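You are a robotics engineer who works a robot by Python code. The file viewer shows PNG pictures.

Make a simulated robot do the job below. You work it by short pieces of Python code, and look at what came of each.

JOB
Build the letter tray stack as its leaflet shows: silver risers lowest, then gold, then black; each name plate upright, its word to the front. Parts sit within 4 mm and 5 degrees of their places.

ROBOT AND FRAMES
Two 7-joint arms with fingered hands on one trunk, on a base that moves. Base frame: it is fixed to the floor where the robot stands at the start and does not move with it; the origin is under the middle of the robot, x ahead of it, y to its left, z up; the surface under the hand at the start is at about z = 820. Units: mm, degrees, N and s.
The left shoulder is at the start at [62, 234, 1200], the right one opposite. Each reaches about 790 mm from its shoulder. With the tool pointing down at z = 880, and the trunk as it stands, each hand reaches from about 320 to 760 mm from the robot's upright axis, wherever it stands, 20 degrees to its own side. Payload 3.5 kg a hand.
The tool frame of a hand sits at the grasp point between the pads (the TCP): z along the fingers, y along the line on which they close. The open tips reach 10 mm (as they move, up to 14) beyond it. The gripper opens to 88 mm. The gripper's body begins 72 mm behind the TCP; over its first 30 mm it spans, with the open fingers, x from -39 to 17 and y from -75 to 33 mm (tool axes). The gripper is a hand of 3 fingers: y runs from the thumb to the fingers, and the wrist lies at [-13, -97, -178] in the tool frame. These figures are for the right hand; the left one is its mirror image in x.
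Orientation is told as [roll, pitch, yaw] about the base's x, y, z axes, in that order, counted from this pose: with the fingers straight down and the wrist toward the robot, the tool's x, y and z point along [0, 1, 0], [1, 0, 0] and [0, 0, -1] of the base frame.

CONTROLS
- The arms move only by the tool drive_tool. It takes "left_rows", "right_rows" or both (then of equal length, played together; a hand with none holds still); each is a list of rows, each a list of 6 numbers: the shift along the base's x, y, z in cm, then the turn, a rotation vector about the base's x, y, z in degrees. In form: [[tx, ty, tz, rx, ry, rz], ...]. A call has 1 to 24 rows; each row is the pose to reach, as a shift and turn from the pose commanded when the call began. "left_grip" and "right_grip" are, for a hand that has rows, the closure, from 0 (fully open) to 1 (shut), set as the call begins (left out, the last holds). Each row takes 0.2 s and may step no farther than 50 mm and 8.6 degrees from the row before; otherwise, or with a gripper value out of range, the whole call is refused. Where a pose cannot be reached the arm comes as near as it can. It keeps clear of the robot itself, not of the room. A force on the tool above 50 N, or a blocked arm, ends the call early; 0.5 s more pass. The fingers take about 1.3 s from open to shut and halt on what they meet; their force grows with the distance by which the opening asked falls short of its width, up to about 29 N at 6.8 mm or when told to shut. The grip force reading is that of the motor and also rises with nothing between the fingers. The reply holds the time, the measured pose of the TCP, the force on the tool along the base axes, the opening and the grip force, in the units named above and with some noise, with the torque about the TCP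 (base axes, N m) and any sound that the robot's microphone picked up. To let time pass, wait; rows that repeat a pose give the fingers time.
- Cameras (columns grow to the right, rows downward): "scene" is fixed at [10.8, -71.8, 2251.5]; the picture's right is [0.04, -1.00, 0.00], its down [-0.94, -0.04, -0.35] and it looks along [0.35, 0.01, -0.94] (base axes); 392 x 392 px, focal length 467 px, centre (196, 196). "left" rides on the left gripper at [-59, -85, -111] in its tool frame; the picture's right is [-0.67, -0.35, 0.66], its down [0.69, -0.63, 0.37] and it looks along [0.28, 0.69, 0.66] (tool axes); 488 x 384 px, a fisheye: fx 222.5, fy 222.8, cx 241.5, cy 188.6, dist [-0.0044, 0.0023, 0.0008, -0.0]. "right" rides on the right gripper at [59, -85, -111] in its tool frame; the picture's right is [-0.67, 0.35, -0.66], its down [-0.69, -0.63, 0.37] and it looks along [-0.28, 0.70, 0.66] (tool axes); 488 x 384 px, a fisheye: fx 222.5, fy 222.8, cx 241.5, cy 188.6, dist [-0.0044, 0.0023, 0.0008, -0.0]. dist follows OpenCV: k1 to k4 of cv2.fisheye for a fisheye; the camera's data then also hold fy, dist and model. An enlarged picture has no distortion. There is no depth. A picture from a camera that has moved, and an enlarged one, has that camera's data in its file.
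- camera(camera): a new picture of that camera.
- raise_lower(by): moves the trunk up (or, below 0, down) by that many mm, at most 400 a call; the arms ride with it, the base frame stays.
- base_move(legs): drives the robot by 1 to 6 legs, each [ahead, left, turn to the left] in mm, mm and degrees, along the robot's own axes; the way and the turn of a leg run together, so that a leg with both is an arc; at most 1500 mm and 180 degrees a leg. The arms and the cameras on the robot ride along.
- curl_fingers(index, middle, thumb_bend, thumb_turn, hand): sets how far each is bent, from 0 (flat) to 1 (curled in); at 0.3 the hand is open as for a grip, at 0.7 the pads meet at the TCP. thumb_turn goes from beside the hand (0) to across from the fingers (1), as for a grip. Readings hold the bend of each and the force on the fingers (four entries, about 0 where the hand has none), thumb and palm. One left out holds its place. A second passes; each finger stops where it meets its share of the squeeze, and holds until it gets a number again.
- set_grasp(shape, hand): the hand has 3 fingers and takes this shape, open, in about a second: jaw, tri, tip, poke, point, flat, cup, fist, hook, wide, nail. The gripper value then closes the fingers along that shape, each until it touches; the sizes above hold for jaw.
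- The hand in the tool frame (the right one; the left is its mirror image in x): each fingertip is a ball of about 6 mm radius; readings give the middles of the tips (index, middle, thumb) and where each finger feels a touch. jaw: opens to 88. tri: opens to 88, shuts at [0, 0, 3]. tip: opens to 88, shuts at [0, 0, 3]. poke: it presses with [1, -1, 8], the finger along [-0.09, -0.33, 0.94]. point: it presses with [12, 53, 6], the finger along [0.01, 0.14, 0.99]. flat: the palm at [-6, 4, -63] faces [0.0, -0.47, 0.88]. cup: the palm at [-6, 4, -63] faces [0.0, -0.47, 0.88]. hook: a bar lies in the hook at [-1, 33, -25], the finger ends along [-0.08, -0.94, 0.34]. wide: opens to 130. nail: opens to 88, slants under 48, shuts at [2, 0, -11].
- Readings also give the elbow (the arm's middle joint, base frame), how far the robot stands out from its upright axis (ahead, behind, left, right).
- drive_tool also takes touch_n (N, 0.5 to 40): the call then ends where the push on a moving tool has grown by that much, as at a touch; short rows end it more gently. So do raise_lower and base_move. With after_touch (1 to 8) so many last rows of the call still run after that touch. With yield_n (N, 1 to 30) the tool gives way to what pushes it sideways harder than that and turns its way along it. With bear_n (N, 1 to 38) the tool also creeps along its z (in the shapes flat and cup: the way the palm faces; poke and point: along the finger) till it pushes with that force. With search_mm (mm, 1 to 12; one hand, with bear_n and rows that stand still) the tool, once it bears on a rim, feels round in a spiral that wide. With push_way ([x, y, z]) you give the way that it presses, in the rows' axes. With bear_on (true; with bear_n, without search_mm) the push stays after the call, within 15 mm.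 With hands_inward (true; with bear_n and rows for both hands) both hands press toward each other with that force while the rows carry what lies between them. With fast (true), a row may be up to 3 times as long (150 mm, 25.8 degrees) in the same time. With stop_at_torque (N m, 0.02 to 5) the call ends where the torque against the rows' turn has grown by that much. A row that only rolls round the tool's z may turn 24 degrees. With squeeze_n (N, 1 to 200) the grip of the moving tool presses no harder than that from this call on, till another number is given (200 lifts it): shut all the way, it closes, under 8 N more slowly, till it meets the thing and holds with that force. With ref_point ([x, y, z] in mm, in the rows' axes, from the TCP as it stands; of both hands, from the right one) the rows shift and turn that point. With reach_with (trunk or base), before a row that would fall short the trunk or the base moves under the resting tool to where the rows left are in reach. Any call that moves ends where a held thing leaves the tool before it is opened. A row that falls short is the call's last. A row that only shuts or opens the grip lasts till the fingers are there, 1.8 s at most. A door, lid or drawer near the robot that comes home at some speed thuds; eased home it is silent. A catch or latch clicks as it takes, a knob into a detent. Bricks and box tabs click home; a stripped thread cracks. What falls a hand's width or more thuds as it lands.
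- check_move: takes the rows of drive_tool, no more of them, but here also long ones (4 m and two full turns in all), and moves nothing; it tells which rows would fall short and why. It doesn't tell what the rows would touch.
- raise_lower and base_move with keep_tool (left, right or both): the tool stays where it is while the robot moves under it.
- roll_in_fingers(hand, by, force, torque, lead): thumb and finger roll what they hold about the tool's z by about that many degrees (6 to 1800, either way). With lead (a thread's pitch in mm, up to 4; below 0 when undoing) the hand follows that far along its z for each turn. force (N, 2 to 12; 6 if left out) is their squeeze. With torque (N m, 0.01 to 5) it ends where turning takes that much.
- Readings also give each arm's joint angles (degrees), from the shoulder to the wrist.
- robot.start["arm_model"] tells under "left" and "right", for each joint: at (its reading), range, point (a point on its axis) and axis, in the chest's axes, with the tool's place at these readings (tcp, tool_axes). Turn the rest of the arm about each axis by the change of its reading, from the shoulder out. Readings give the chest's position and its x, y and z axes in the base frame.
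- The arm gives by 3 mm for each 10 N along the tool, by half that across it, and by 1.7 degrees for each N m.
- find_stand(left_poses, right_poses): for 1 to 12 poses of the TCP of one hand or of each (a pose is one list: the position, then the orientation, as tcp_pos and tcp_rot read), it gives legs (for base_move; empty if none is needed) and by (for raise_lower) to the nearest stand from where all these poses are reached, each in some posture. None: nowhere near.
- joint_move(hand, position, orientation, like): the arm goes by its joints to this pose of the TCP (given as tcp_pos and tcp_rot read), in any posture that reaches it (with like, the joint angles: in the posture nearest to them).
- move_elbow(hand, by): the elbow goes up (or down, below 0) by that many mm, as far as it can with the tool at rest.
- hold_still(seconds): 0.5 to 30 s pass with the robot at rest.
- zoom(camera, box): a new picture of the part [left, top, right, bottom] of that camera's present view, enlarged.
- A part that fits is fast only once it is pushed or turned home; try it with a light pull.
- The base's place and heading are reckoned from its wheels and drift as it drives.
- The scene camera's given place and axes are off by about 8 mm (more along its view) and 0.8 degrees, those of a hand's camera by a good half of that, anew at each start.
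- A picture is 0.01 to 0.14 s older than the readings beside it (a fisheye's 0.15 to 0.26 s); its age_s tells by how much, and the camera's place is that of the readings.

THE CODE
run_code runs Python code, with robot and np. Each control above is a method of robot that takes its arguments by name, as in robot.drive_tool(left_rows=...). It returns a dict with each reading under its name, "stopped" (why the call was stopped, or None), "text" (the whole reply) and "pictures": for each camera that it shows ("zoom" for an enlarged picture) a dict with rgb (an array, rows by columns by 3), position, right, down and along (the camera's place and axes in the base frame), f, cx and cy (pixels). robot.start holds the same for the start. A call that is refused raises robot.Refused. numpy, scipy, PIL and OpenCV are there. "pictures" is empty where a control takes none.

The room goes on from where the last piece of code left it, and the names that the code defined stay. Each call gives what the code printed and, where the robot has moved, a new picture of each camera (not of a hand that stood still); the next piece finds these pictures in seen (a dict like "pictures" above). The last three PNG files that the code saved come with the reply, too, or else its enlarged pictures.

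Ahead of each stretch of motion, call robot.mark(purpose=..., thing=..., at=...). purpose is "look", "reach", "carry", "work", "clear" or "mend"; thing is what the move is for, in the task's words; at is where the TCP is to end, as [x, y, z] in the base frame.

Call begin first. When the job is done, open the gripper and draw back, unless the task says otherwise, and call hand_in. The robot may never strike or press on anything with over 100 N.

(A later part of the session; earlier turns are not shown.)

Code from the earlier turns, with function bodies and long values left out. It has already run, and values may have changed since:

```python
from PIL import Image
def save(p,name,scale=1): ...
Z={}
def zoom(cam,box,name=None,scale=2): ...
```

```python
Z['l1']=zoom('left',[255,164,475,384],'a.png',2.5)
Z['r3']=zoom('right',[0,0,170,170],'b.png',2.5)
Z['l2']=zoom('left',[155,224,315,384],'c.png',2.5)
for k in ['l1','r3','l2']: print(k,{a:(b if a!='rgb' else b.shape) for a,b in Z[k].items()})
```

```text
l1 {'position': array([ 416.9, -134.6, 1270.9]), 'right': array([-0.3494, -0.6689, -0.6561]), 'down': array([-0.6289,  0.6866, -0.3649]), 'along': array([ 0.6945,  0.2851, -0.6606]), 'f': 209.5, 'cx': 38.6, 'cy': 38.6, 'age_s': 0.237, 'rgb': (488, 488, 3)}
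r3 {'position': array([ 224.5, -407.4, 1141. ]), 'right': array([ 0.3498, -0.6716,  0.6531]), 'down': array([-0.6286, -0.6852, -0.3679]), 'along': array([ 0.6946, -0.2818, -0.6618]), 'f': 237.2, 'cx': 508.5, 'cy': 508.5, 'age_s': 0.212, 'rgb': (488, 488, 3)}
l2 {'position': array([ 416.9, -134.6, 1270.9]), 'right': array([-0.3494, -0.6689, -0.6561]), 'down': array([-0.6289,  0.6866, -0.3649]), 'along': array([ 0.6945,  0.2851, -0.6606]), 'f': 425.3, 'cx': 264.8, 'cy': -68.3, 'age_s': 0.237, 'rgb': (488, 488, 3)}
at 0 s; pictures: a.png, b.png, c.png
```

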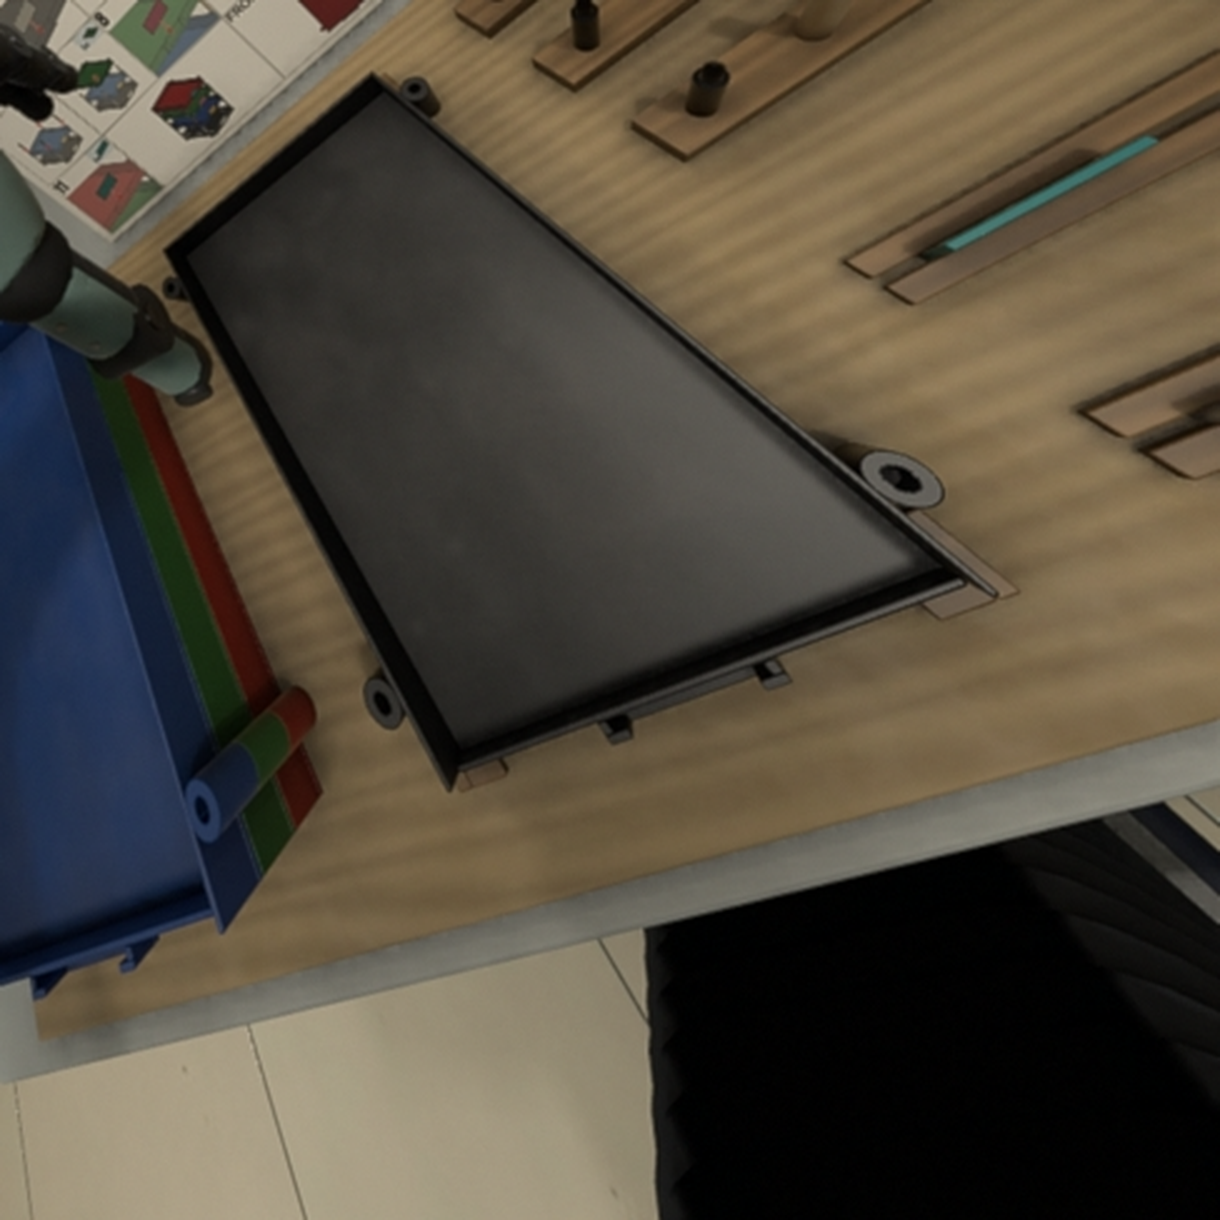

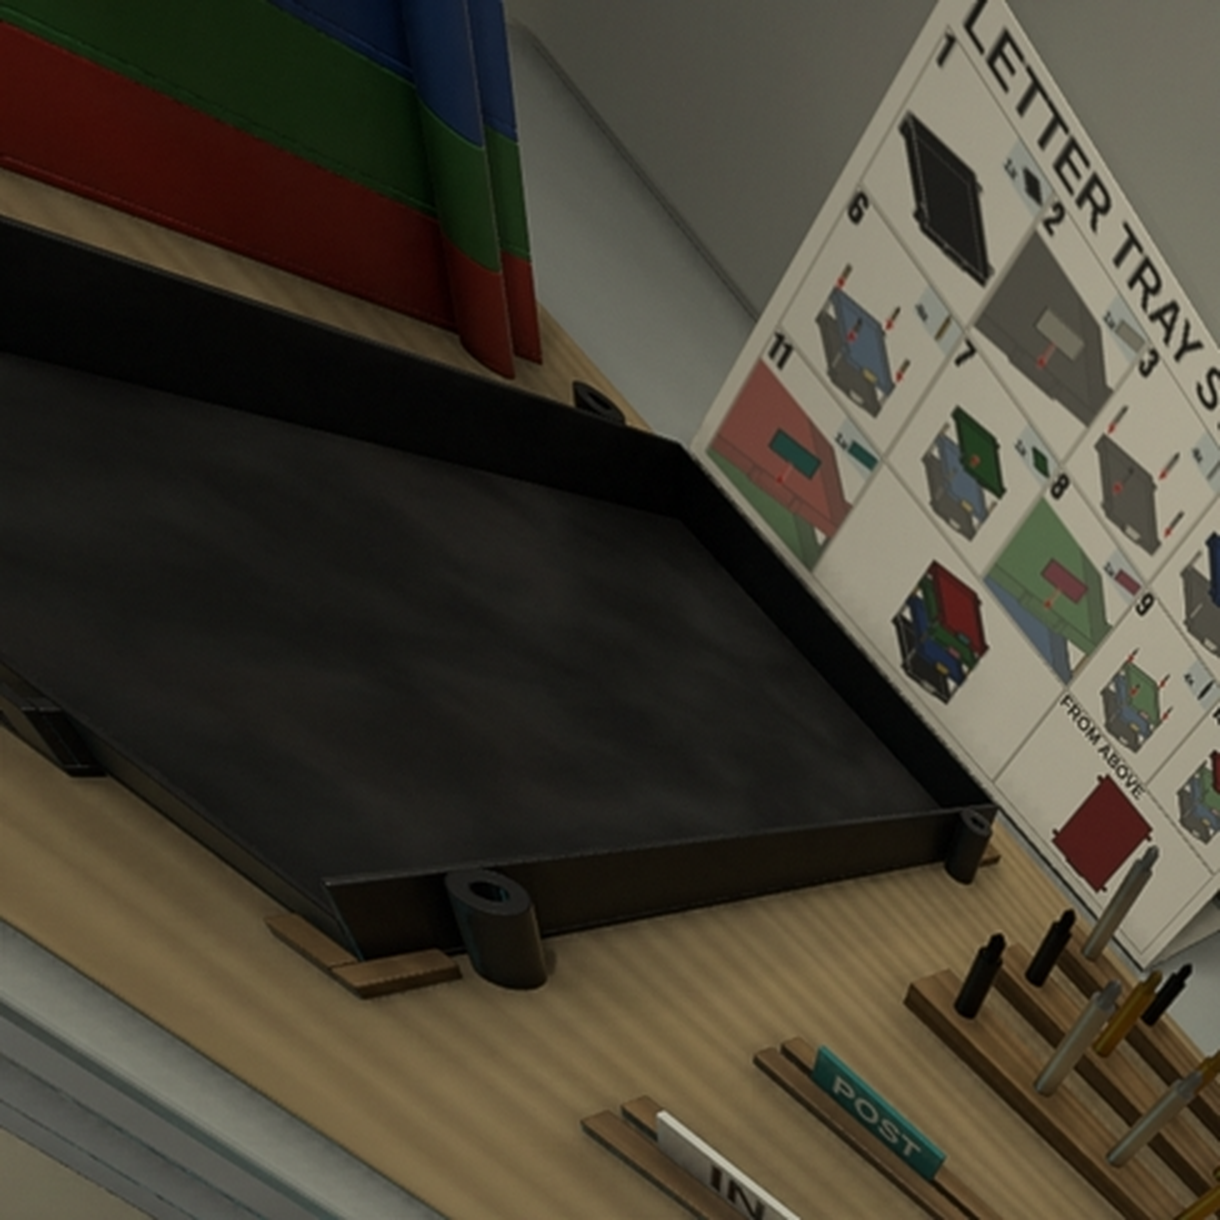

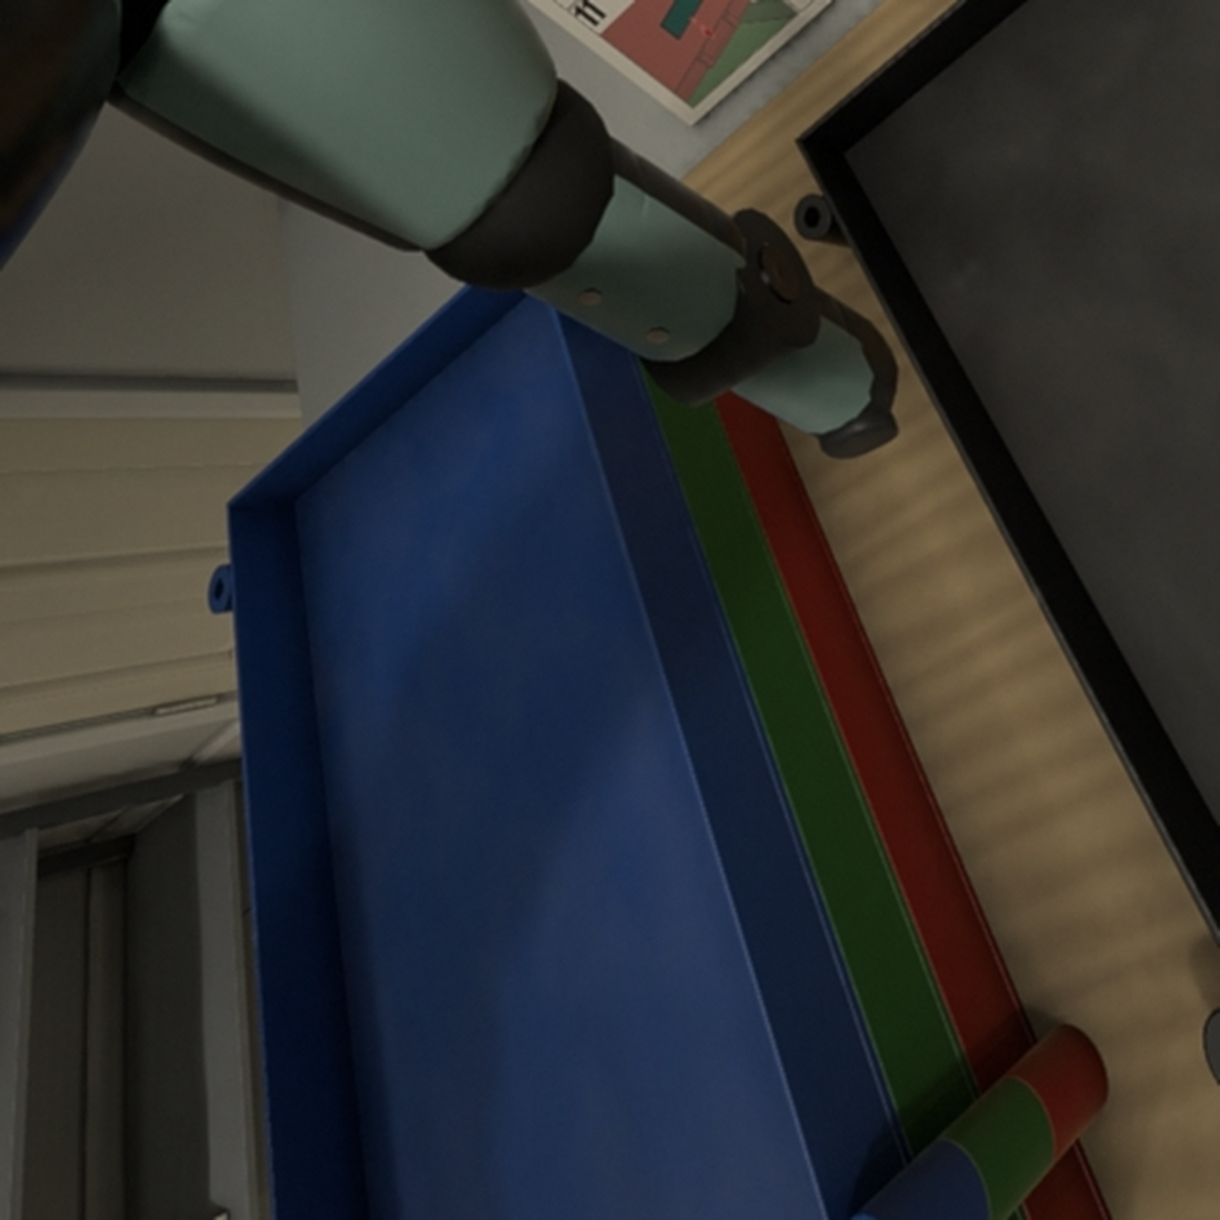

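```python
import cv2, pickle
from scipy.spatial.transform import Rotation as Rot
from scipy.optimize import least_squares
np.set_printoptions(precision=2,suppress=True,linewidth=160)
CAL={'scene':np.zeros(6),'left':np.zeros(6),'right':np.zeros(6)}
def camRT(p,cam,cal=None):
    c=CAL[cam] if cal is None else cal
    R=np.stack([p['right'],p['down'],p['along']],1)
    U,_,Vt=np.linalg.svd(R); R=U@Vt
    t=np.array(p['position'])+R@c[:3]
    return R@Rot.from_rotvec(np.radians(c[3:])).as_matrix(),t
def proj(p,P,cal=None):
    R,t=camRT(p,p['cam'],cal); q=(np.atleast_2d(P)-t)@R
    if p.get('model')=='fisheye':
        r=np.hypot(q[:,0],q[:,1]); th=np.arctan2(r,q[:,2]); k=p['dist']
        td=th*(1+k[0]*th**2+k[1]*th**4+k[2]*th**6+k[3]*th**8)
        uv=np.stack([p['f']*td*q[:,0]/r+p['cx'],p['fy']*td*q[:,1]/r+p['cy']],1)
    else: uv=np.stack([p['f']*q[:,0]/q[:,2]+p['cx'],p['f']*q[:,1]/q[:,2]+p['cy']],1)
    return uv[0] if np.ndim(P)==1 else uv
def dcam(p,uv):
    d=np.array([(uv[0]-p['cx'])/p['f'],(uv[1]-p['cy'])/p['f'],1.]); return d/np.linalg.norm(d)
def ray(p,uv,s=2.5):
    R,t=camRT(p,p['cam']); return t,R@dcam(p,np.array(uv)/s)
def onz(p,uv,z,s=2.5):
    t,d=ray(p,uv,s); return t+d*(z-t[2])/d[2]
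def tri(rays):
    A=np.zeros((3,3));b=np.zeros(3)
    for t,d in rays:
        M=np.eye(3)-np.outer(d,d);A+=M;b+=M@t
    P=np.linalg.solve(A,b)
    return P,[float(np.round(np.linalg.norm(np.cross(P-t,d)),2)) for t,d in rays]
for k,c in dict(ris='scene',pl='scene',bt='scene',st='scene',hold='scene',r1='right',r2='right',r3='right',l1='left',l2='left',l3='left').items(): Z[k]['cam']=c
def zoom(cam,box,name=None,scale=2):
    z=robot.zoom(camera=cam,box=[float(b) for b in box]); p=z['pictures']['zoom']; p['cam']=cam
    if name: save(p,name,scale)
    return p
OBS={
 'sFR':[('bt',(813,786)),('l1',(902,479)),('r3',(487,890))],
 'sBR':[('bt',(805,164)),('l1',(415,90)),('r1',(411,212))],
 'sFL':[('bt',(142,774)),('l1',(382,702))],
 'sBL':[('l2',(815,217)),('r3',(598,400))],
 'bFR':[('st',(787,753)),('l1',(203,809))],
 'bBL':[('st',(194,123)),('l2',(220,589))],
 'tealL':[('pl',(184,342)),('r2',(590,197)),('l1',(950,246))],
 'tealR':[('pl',(431,346)),('r2',(808,395)),('l1',(1153,140))],
 'inL':[('pl',(192,585)),('r2',(299,314))],
 'inR':[('pl',(445,590)),('r2',(588,543))],
 'outL':[('pl',(610,349)),('r2',(953,524))],
 'outR':[('pl',(858,353)),('r2',(1128,683))],
 'fileL':[('pl',(624,593)),('r2',(770,687))],
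 'fileR':[('pl',(878,596)),('r2',(989,862))],
 't00':[('ris',(213,149)),('r1',(782,263))],
 't01':[('ris',(403,207)),('r1',(853,509))],
 't02':[('ris',(638,156)),('r1',(1042,582))],
 't03':[('ris',(818,212)),('r1',(1085,781))],
 't10':[('ris',(204,410)),('r1',(607,395))],
 't11':[('ris',(426,390)),('r1',(791,524))],
 't12':[('ris',(638,393)),('r1',(931,686))],
 't13':[('ris',(852,395)),('r1',(1060,834))],
 't20':[('ris',(212,624)),('r1',(457,446))],
 't21':[('ris',(449,583)),('r1',(704,545))],
 't22':[('ris',(669,587)),('r1',(874,734))],
 't23':[('ris',(871,611)),('r1',(986,935))],
 'rackFL':[('ris',(99,742)),('r1',(275,548)),('l1',(686,152))],
 'rackBL':[('ris',(96,647)),('r1',(352,517)),('l1',(636,121))],
 'jigFR':[('bt',(806,915)),('l1',(1018,592)),('r3',(362,988))],
 'cBR':[('bt',(780,90)),('l1',(374,72)),('r1',(456,177))],
 'cBL':[('l2',(797,140)),('r3',(686,441))],
 'bcBL':[('st',(229,48)),('l2',(228,503))],
}
for k,v in OBS.items():
    print(k,*tri([ray(Z[n],uv) for n,uv in v]))
```

```text
sFR [ 356.36 -181.72  866.13] [6.0, 4.32, 4.5]
sBR [ 609.13 -180.3   863.23] [9.71, 5.42, 6.68]
sFL [352.71  74.26 851.65] [1.15, 1.15]
sBL [606.79  62.54 869.17] [2.7, 2.7]
bFR [356.3  146.73 935.38] [0.34, 0.34]
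bBL [609.52 403.3  937.7 ] [6.94, 6.94]
tealL [ 407.41 -268.09  857.74] [7.56, 5.06, 4.45]
tealR [ 406.87 -337.38  859.74] [7.33, 5.15, 3.69]
inL [ 342.63 -264.48  843.91] [2.44, 2.44]
inR [ 344.81 -336.76  838.91] [2.26, 2.26]
outL [ 417.66 -388.88  839.87] [4.6, 4.6]
outR [ 416.96 -460.74  842.14] [5.15, 5.15]
fileL [ 348.23 -389.87  829.76] [2.71, 2.71]
fileR [ 351.14 -465.81  822.81] [3.72, 3.72]
t00 [ 640.4  -268.34  933.44] [7.76, 7.76]
t01 [ 640.75 -329.31  896.11] [7.72, 7.72]
t02 [ 640.53 -390.53  934.01] [8.06, 8.06]
t03 [ 640.95 -451.32  897.2 ] [8.23, 8.23]
t10 [ 575.12 -268.59  895.97] [6.6, 6.6]
t11 [ 575.14 -330.1   914.87] [7.06, 7.06]
t12 [ 575.44 -391.01  914.85] [7.3, 7.3]
t13 [ 575.4  -452.01  915.64] [7.49, 7.49]
t20 [ 509.64 -268.87  895.46] [5.6, 5.6]
t21 [ 510.03 -330.55  932.68] [6.27, 6.27]
t22 [ 509.74 -391.84  933.45] [6.46, 6.46]
t23 [ 509.99 -452.67  915.84] [6.71, 6.71]
rackFL [ 488.72 -247.69  842.09] [9.03, 5.4, 4.98]
rackBL [ 516.41 -247.41  843.67] [9.56, 6.11, 5.53]
jigFR [ 315.38 -181.21  831.68] [5.19, 4.06, 5.15]
cBR [ 641.33 -170.96  863.04] [10.68, 5.96, 6.86]
cBL [639.57  51.32 871.23] [4.24, 4.24]
bcBL [643.35 394.13 936.78] [7.17, 7.17]
at 0 s; pictures: none, as the robot has not moved
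```

```python
SAMEZ=[['sFR','sBR','sFL','sBL','cBR','cBL'],['bFR','bBL','bcBL'],['tealL','tealR','inL','inR','outL','outR','fileL','fileR'],['t00','t02','t21','t22'],['t01','t03','t10','t20'],['t11','t12','t13','t23'],['rackFL','rackBL']]
SCL={}   # scale of saved pictures (default 2.5)
EXTRA=[] # functions(P dict, cal dict)->list of residuals
PT={}
def BA(verbose=True,pose_sig=(0.3,0.06)):
    names=[k for k in OBS]
    P0=np.array([PT[k] if k in PT else tri([ray(Z[n],uv,SCL.get(n,2.5)) for n,uv in OBS[k]])[0] for k in names])
    cams=['scene','left','right']
    # one small pose error per hand-camera stop
    stops=sorted({(Z[n]['cam'],tuple(Z[n]['position'])) for k in names for n,_ in OBS[k] if Z[n]['cam']!='scene'})
    sid={s:i for i,s in enumerate(stops)}
    pics=sorted({n for k in names for n,_ in OBS[k]})
    byp={n:([i for i,k in enumerate(names) for m,_ in OBS[k] if m==n],np.array([np.array(uv)/SCL.get(n,2.5) for k in names for m,uv in OBS[k] if m==n])) for n in pics}
    ns=len(stops)
    def f(x,rep=False):
        cal={c:x[6*i:6*i+6] for i,c in enumerate(cams)}; S=x[18:18+6*ns].reshape(-1,6); P=x[18+6*ns:].reshape(-1,3); D=dict(zip(names,P))
        r=[]
        for n in pics:
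            p=Z[n]; idx,uv=byp[n]; c=cal[p['cam']]
            if p['cam']!='scene': c=c+S[sid[(p['cam'],tuple(p['position']))]]
            e=(proj(p,P[idx],c)-uv)/0.6
            if rep:
                for i,ee in zip(idx,e):
                    if np.linalg.norm(ee)>2.5: print('  big',n,names[i],ee*0.6)
            r.append(e.ravel())
        r.append(cal['scene']/np.array([5,5,9,.5,.5,.5]))
        for c in cams[1:]: r.append(cal[c]/np.array([3,3,4,.3,.3,.3]))
        r.append((S/np.array([pose_sig[0]]*3+[pose_sig[1]]*3)).ravel())
        for g in SAMEZ:
            z=np.array([D[k][2] for k in g if k in D]); r.append((z-z.mean())/0.3)
        for e in EXTRA: r.append(np.atleast_1d(e(D,cal)))
        return np.concatenate(r)
    x0=np.concatenate([CAL[c] for c in cams]+[np.zeros(6*ns),P0.ravel()])
    s=least_squares(f,x0,loss='soft_l1',f_scale=2.0,x_scale='jac')
    for i,c in enumerate(cams): CAL[c]=s.x[6*i:6*i+6]
    C=np.linalg.pinv(s.jac.T@s.jac); sd=np.sqrt(np.diag(C))
    for i,k in enumerate(names): PT[k]=s.x[18+6*ns+3*i:18+6*ns+3*i+3]
    print('cost',s.cost,len(s.fun)-len(s.x)); f(s.x,True)
    for i,c in enumerate(cams): print(c,CAL[c],sd[6*i:6*i+6])
    if verbose:
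        for i,k in enumerate(names): print(k,PT[k],sd[18+6*ns+3*i:18+6*ns+3*i+3])
    return s
s=BA()
```

```text
cost 21.613108755309767 79
scene [ 0.   -1.99  2.45  0.06  0.56  1.02] [4.08 4.12 7.57 0.18 0.18 0.21]
left [-0.13 -0.28  1.53  0.07  0.01 -0.29] [2.32 2.29 2.96 0.23 0.17 0.2 ]
right [-0.19  0.97 -2.38  0.15  0.06 -0.32] [2.29 2.56 2.99 0.17 0.15 0.18]
sFR [ 356.22 -186.08  868.47] [2.76 2.35 4.02]
sBR [ 606.63 -186.02  868.4 ] [3.79 2.59 4.03]
sFL [356.4   62.41 868.43] [2.98 3.31 4.03]
sBL [605.76  63.16 868.45] [3.99 3.58 4.04]
bFR [360.62 133.14 949.01] [3.01 3.58 3.84]
bBL [609.4  382.74 949.12] [4.39 5.45 3.86]
tealL [ 407.11 -272.46  858.94] [2.88 2.33 4.04]
tealR [ 406.92 -342.03  859.  ] [2.9  2.42 4.04]
inL [ 336.69 -272.04  858.97] [2.72 2.32 4.04]
inR [ 336.87 -342.34  859.  ] [2.75 2.39 4.05]
outL [ 407.32 -392.98  858.95] [2.97 2.54 4.05]
outR [ 407.3  -462.88  858.96] [3.04 2.79 4.05]
fileL [ 337.17 -392.75  858.92] [2.78 2.51 4.05]
fileR [ 337.36 -462.9   858.96] [2.86 2.77 4.05]
t00 [ 632.18 -276.33  941.47] [3.82 2.56 3.61]
t01 [ 631.79 -336.51  905.33] [3.89 2.63 3.82]
t02 [ 632.4  -396.84  941.52] [3.88 2.75 3.61]
t03 [ 632.58 -457.    905.34] [3.99 2.96 3.82]
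t10 [ 566.93 -276.41  905.38] [3.52 2.47 3.81]
t11 [ 567.01 -336.83  923.49] [3.52 2.52 3.71]
t12 [ 567.19 -396.8   923.44] [3.56 2.66 3.72]
t13 [ 567.69 -457.15  923.43] [3.62 2.86 3.72]
t20 [ 501.89 -276.41  905.41] [3.2  2.39 3.81]
t21 [ 502.26 -336.89  941.51] [3.18 2.43 3.6 ]
t22 [ 502.27 -397.15  941.57] [3.23 2.57 3.61]
t23 [ 502.92 -457.34  923.5 ] [3.31 2.78 3.72]
rackFL [ 487.66 -252.25  844.87] [3.19 2.41 4.15]
rackBL [ 516.26 -252.07  845.1 ] [3.33 2.44 4.16]
jigFR [ 315.61 -185.95  834.  ] [2.73 2.38 4.23]
cBR [ 638.44 -176.73  868.41] [3.98 2.66 4.03]
cBL [639.51  53.33 868.49] [4.22 3.57 4.04]
bcBL [642.01 373.03 949.08] [4.55 5.42 3.86]
at 0 s; pictures: none, as the robot has not moved
```

```python
from PIL import ImageDraw
LAST={}
def campic(cam):
    p=robot.camera(camera=cam)['pictures'][cam]; p['cam']=cam; LAST[cam]=p; return p
def zat(cam,P,w=None,key=None,name=None,scale=2,fresh=False):
    if fresh or cam not in LAST: campic(cam)
    p=LAST[cam]; u,v=proj(p,np.array(P,float)); H,W=p['rgb'].shape[:2]
    if w is None: w=65 if cam=='scene' else 60
    l=np.clip(u-w/2,0,W-w); t=np.clip(v-w/2,0,H-w)
    q=zoom(cam,[l,t,l+w,t+w],name,scale)
    if key: Z[key]=q; SCL[key]=scale
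    return q
def circ(c,r,n=40):
    a=np.linspace(0,2*np.pi,n+1); return np.array(c,float)+np.stack([r*np.cos(a),r*np.sin(a),0*a],1)
def enh(rgb,g=1.0):
    return (255*(rgb/255.)**g).astype(np.uint8)
def overlay(p,lines,name=None,scale=2,g=0.7,col=(255,0,255)):
    im=Image.fromarray(enh(p['rgb'],g)); im=im.resize((int(im.width*scale),int(im.height*scale)),Image.LANCZOS); d=ImageDraw.Draw(im)
    for L in lines:
        L=np.atleast_2d(np.array(L,float)); uv=proj(p,L)*scale-0.5
        if len(uv)==1:
            u,v=uv[0]; d.line([u-5,v,u+5,v],fill=col); d.line([u,v-5,u,v+5],fill=col)
        else: d.line([tuple(x) for x in uv],fill=col)
    if name: im.save(name)
    return im
def onaxis(p,uv,xy,s=2):
    t,d=ray(p,uv,s); lam=((np.array(xy)-t[:2])@d[:2])/(d[:2]@d[:2]); return t+lam*d
q=zat('right',PT['t21']-[0,0,50],w=70,key='rs'); overlay(q,[],'a.png',2)
q=zat('right',PT['t20']-[0,0,30],w=50,key='rb'); overlay(q,[],'b.png',2,g=0.5)
q=zat('scene',PT['sFR'],w=30,key='sFRz'); overlay(q,[],'c.png',2,g=0.6)
print(Z['rs']['f'],Z['rb']['f'],Z['sFRz']['f'], LAST['right']['position'])
```

```text
1182.8 1421.8 6100.8 [ 224.5 -407.4 1141. ]
at 0 s; pictures: a.png, b.png, c.png
```

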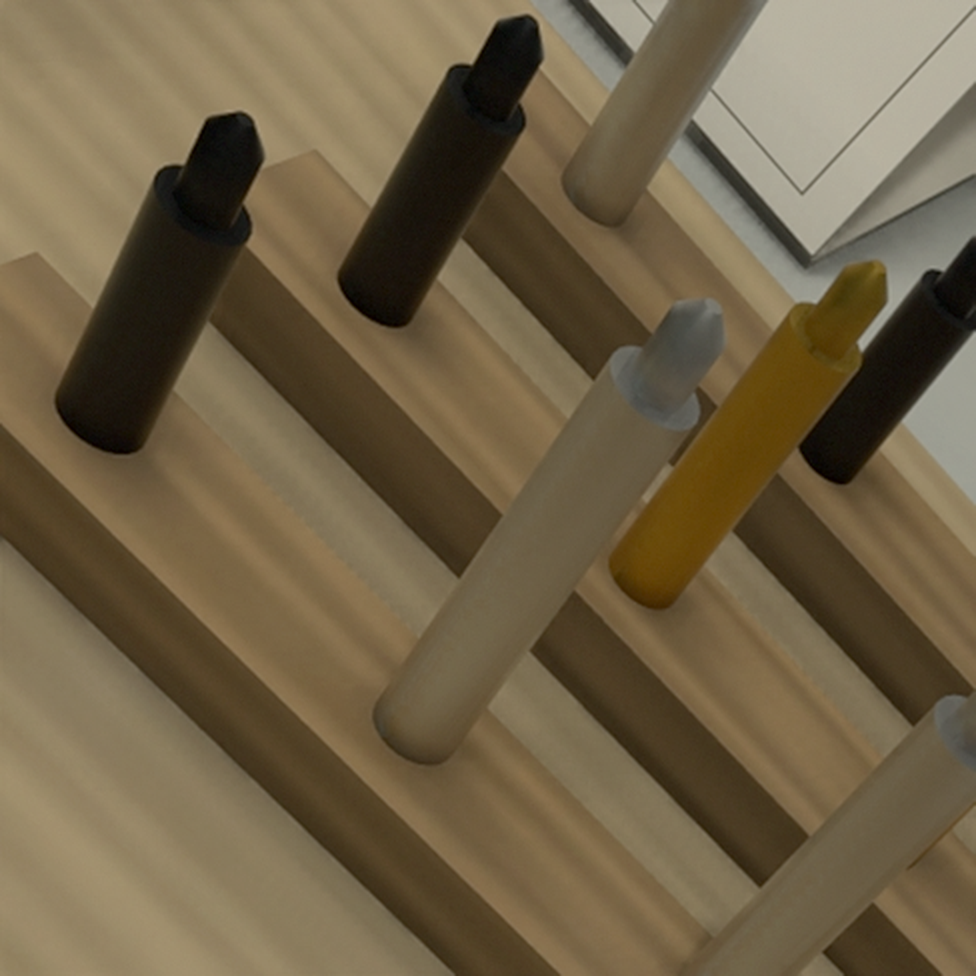

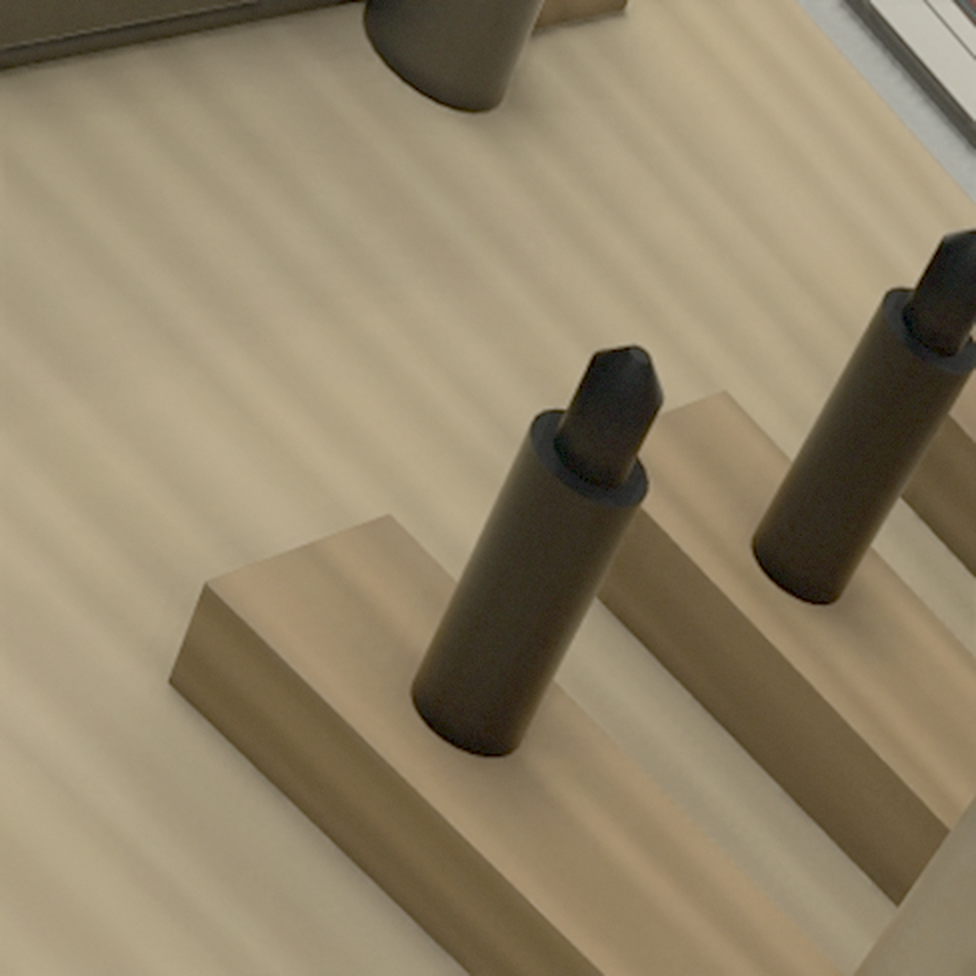

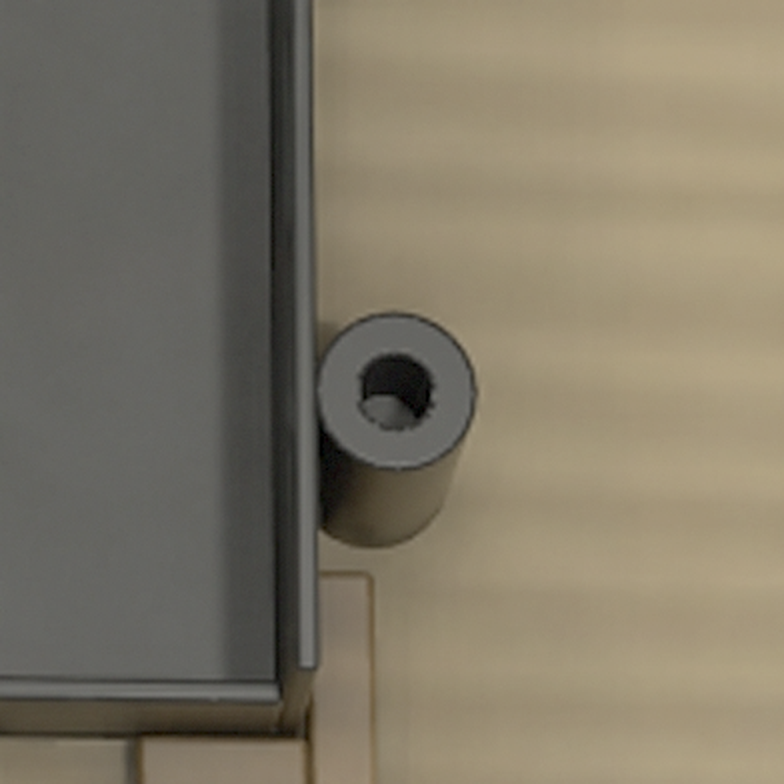

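```python
q=Z['rb']; xy=PT['t20'][:2]
for n,uv in dict(tip=(635,352),cone=(628,380),sh=(589,458),base=(467,714)).items(): print(n,onaxis(q,uv,xy))
print('rack corner bottom',onaxis(q,(169,682),PT['rackFL'][:2]),onaxis(q,(207,583),PT['rackFL'][:2]))
q=Z['rs']; xy=PT['t21'][:2]
for n,uv in dict(tip=(708,304),sh=(655,387),base=(415,728)).items(): print(n,onaxis(q,uv,xy))
q=Z['sFRz']
for uv in [(319,391),(477,391),(360,391),(434,391),(300,666),(317,666),(317,391)]: print(uv,onz(q,uv,868.4,2))
def riser_lines(xy,z0,L,rb=7,rp=4,pin=14,low=False):
    x,y=xy; ls=[circ([x,y,z0],rb),circ([x,y,z0+L],rb),circ([x,y,z0+L],rp),circ([x,y,z0+L+pin-4],rp),circ([x,y,z0+L+pin],1.5)]
    return ls
overlay(Z['rb'],riser_lines(PT['t20'][:2],845,46.4),'a.png',2,g=0.5)
q=Z['hold']
for uv in [(225,380),(251,380),(225,408),(296,411),(296,427),(716,419),(716,434),(762,391),(789,391),(762,417),(789,436),(500,367),(500,381)]: print(uv,onz(q,uv,846,2.5))
q=zat('left',[319,-62,845],w=60,key='lh'); overlay(q,[],'b.png',2,g=0.6)
q=zat('right',[319,-62,845],w=40,key='rh'); overlay(q,[],'c.png',2,g=0.5)
```

```text
tip [ 501.98 -276.61  905.75]
cone [ 502.21 -277.1   902.02]
sh [ 502.15 -276.98  889.76]
base [ 502.19 -277.05  845.27]
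rack corner bottom [ 487.46 -251.91  827.25] [ 487.52 -252.01  845.03]
tip [ 502.19 -336.6   941.74]
sh [ 502.32 -337.11  926.1 ]
base [ 502.34 -337.18  845.81]
(319, 391) [ 356.09 -177.62  868.4 ]
(477, 391) [ 356.43 -195.93  868.4 ]
(360, 391) [ 356.18 -182.37  868.4 ]
(434, 391) [ 356.34 -190.95  868.4 ]
(300, 666) [ 323.72 -175.14  868.4 ]
(317, 666) [ 323.76 -177.1   868.4 ]
(317, 391) [ 356.09 -177.39  868.4 ]
(225, 380) [323.88 -22.67 846.  ]
(251, 380) [323.95 -26.31 846.  ]
(225, 408) [319.92 -22.79 846.  ]
(296, 411) [319.67 -32.72 846.  ]
(296, 427) [317.41 -32.79 846.  ]
(716, 419) [319.62 -91.47 846.  ]
(716, 434) [317.49 -91.49 846.  ]
(762, 391) [323.7  -97.86 846.  ]
(789, 391) [ 323.77 -101.63  846.  ]
(762, 417) [320.02 -97.9  846.  ]
(789, 436) [ 317.4 -101.7  846. ]
(500, 367) [326.44 -61.12 846.  ]
(500, 381) [324.45 -61.16 846.  ]
at 0 s; pictures: a.png, b.png, c.png
```

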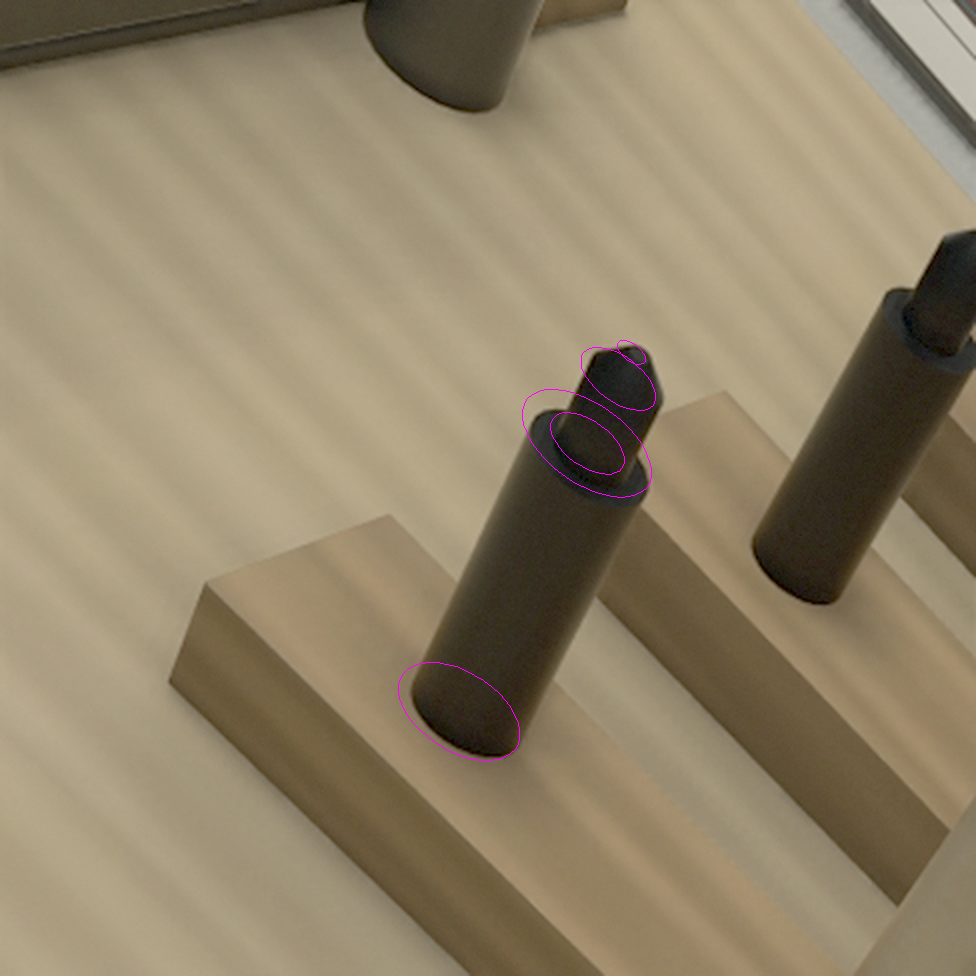

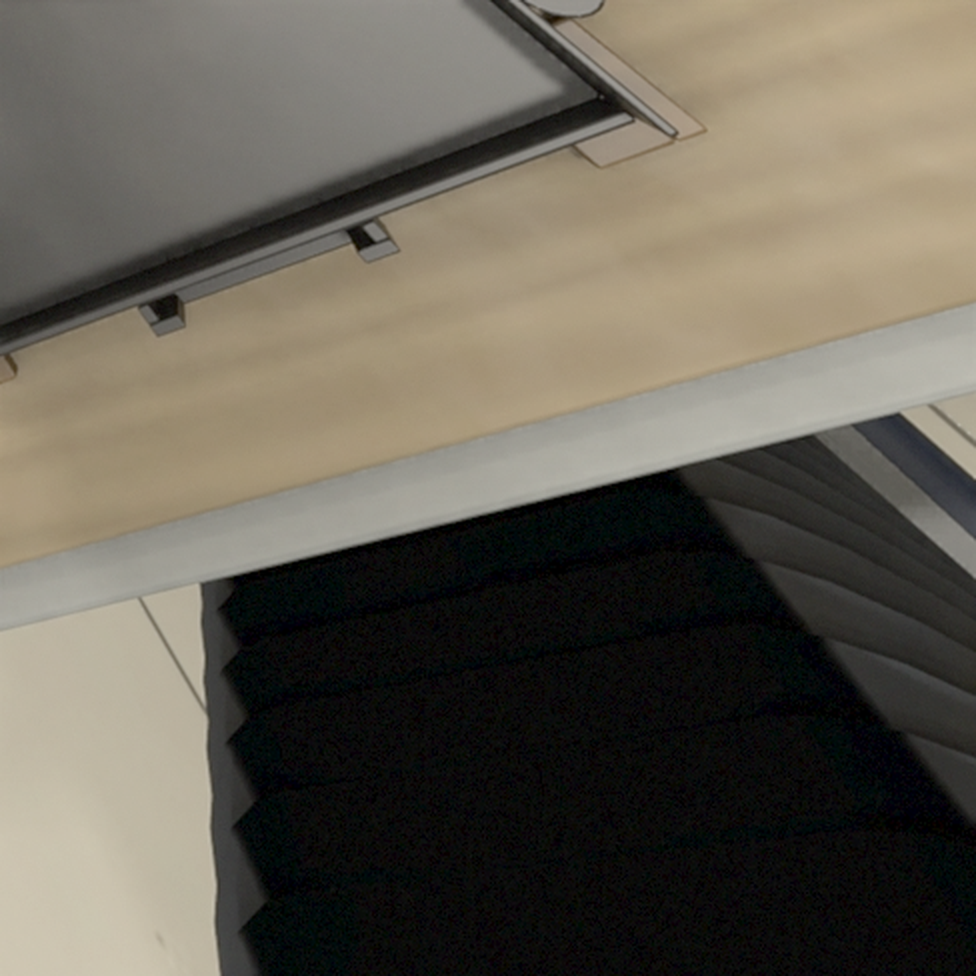

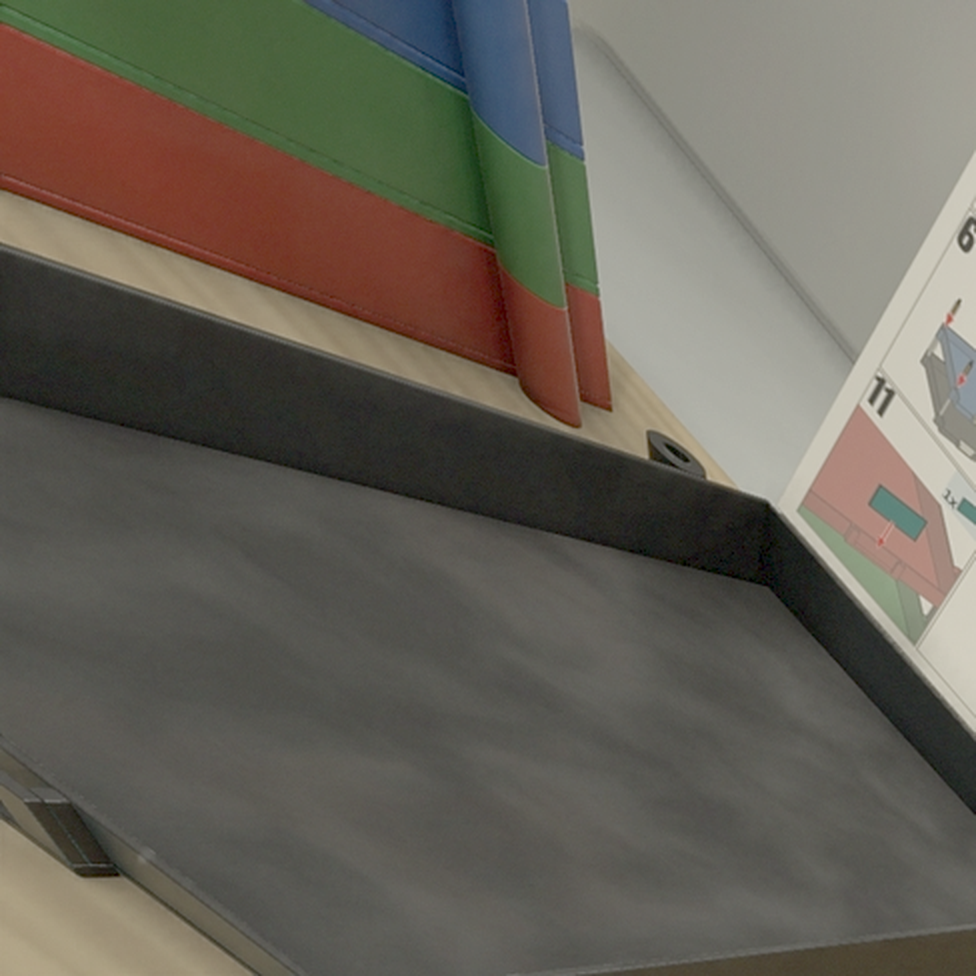

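```python
AM=robot.start['arm_model']
R0=np.array([[0,1,0],[1,0,0],[0,0,-1.]]).T
def rpy2R(r): return Rot.from_euler('xyz',r,degrees=True).as_matrix()@R0
def R2rpy(R): return Rot.from_matrix(R@R0.T).as_euler('xyz',degrees=True)
S=robot.start
def chest(s,dz=0,dxy=(0,0)): return np.array(s['chest axes']).T,np.array(s['chest position'])+[dxy[0],dxy[1],dz]
def fk(h,q,ch):
    m=AM[h]; R=np.eye(3); t=np.zeros(3); pts=[]; axs=[]
    for i in range(7):
        a=np.array(m['axis'][i]); a=a/np.linalg.norm(a); p=np.array(m['point'][i])
        pts.append(R@p+t); axs.append(R@a)
        Ri=Rot.from_rotvec(a*np.radians(q[i]-m['at'][i])).as_matrix()
        t=R@(p-Ri@p)+t; R=R@Ri
    T=np.array(m['tool_axes']).T
    Rc,tc=ch
    return Rc@(R@np.array(m['tcp'])+t)+tc, Rc@R@T, np.array(pts)@Rc.T+tc, np.array(axs)@Rc.T
for h in ['left','right']:
    p,R,pts,axs=fk(h,S[h+'_joint angles'],chest(S)); print(h,p,R2rpy(R)); print(pts)
def ik(h,pos,R,q0,ch,wq=0.002):
    m=AM[h]; lo,hi=np.array(m['range']).T
    def f(q):
        p,Rr,_,_=fk(h,q,ch)
        return np.concatenate([(p-pos),3*np.degrees(Rot.from_matrix(Rr@R.T).as_rotvec()),wq*(q-q0)])
    s=least_squares(f,np.clip(q0,lo+.5,hi-.5),bounds=(lo,hi))
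    return s.x,np.linalg.norm(s.fun[:6])
def row(h,pos,rpy,s=None):
    s=s or S
    R=rpy2R(rpy)@rpy2R(s[h+'_tcp_rot']).T
    return list((np.array(pos)-s[h+'_tcp_pos'])/10)+list(np.degrees(Rot.from_matrix(R).as_rotvec()))
for seq in [[([337,-307,900],[0,0,0]),([337,-307,853],[0,0,0]),([322,-62,900],[0,0,0]),([322,-62,853],[0,0,0]),([502,-337,980],[0,0,0]),([632,-457,885],[0,0,0]),([632,-276,980],[0,0,0]),([606,62,980],[0,0,0]),([356,62,980],[0,0,0]),([326,196,980],[0,0,0]),([326,196,842],[0,0,0]),([326,196,1170],[0,0,0]),([326,-124,1170],[0,0,0]),([356,62,1170],[0,0,0]),([606,62,1170],[0,0,0])]]:
    print(robot.check_move(right_rows=[row('right',*a) for a in seq])['text'])
seq=[([643,320,1100],[0,0,0]),([643,320,855],[0,0,0]),([643,320,1190],[0,0,0]),([643,0,1190],[0,0,0]),([643,0,975],[0,0,0])]
print(robot.check_move(left_rows=[row('left',*a) for a in seq])['text'])
```

```text
left [ 499.48  -73.11 1162.41] [-0.04 -0.01  0.01]
[[  40.17  173.21 1180.72]
 [  62.01  233.87 1200.27]
 [ 152.28  231.05 1203.02]
 [ 361.63  198.17 1221.53]
 [ 394.37  116.27 1259.43]
 [ 402.58  -60.33 1340.27]
 [ 435.66  -60.35 1296.36]]
right [ 306.04 -463.98 1032.59] [ 0.06 -0.08  0.03]
[[  40.23 -172.79 1180.73]
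 [  48.47 -239.7  1181.56]
 [  32.19 -290.57 1254.44]
 [  14.51 -427.65 1416.16]
 [  83.68 -460.12 1358.03]
 [ 208.88 -476.92 1210.26]
 [ 242.02 -476.94 1166.4 ]]
right hand would fall short: row 3, 4, 5, 6, 7, 8, 9, 10, 11, 12, 13, 14, 15 (row 3: joint 1, 2 at its end (1 is at the shoulder); short by 239.0 mm and 0.0 degrees; the last pose is in reach with the trunk moved by -100.0 mm; with reach_with the robot looks for a place from which the rows are in reach)
right fingertips at the last pose, as now bent (base frame): [[654.0, 69.0, 1170.0], [655.0, 55.0, 1169.0], [555.0, 64.0, 1171.0]]
every row is in reach
left fingertips at the last pose, as now bent (base frame): [[690.0, -4.0, 975.0], [691.0, 10.0, 974.0], [591.0, 1.0, 976.0]]
at 0 s; pictures: scene
```

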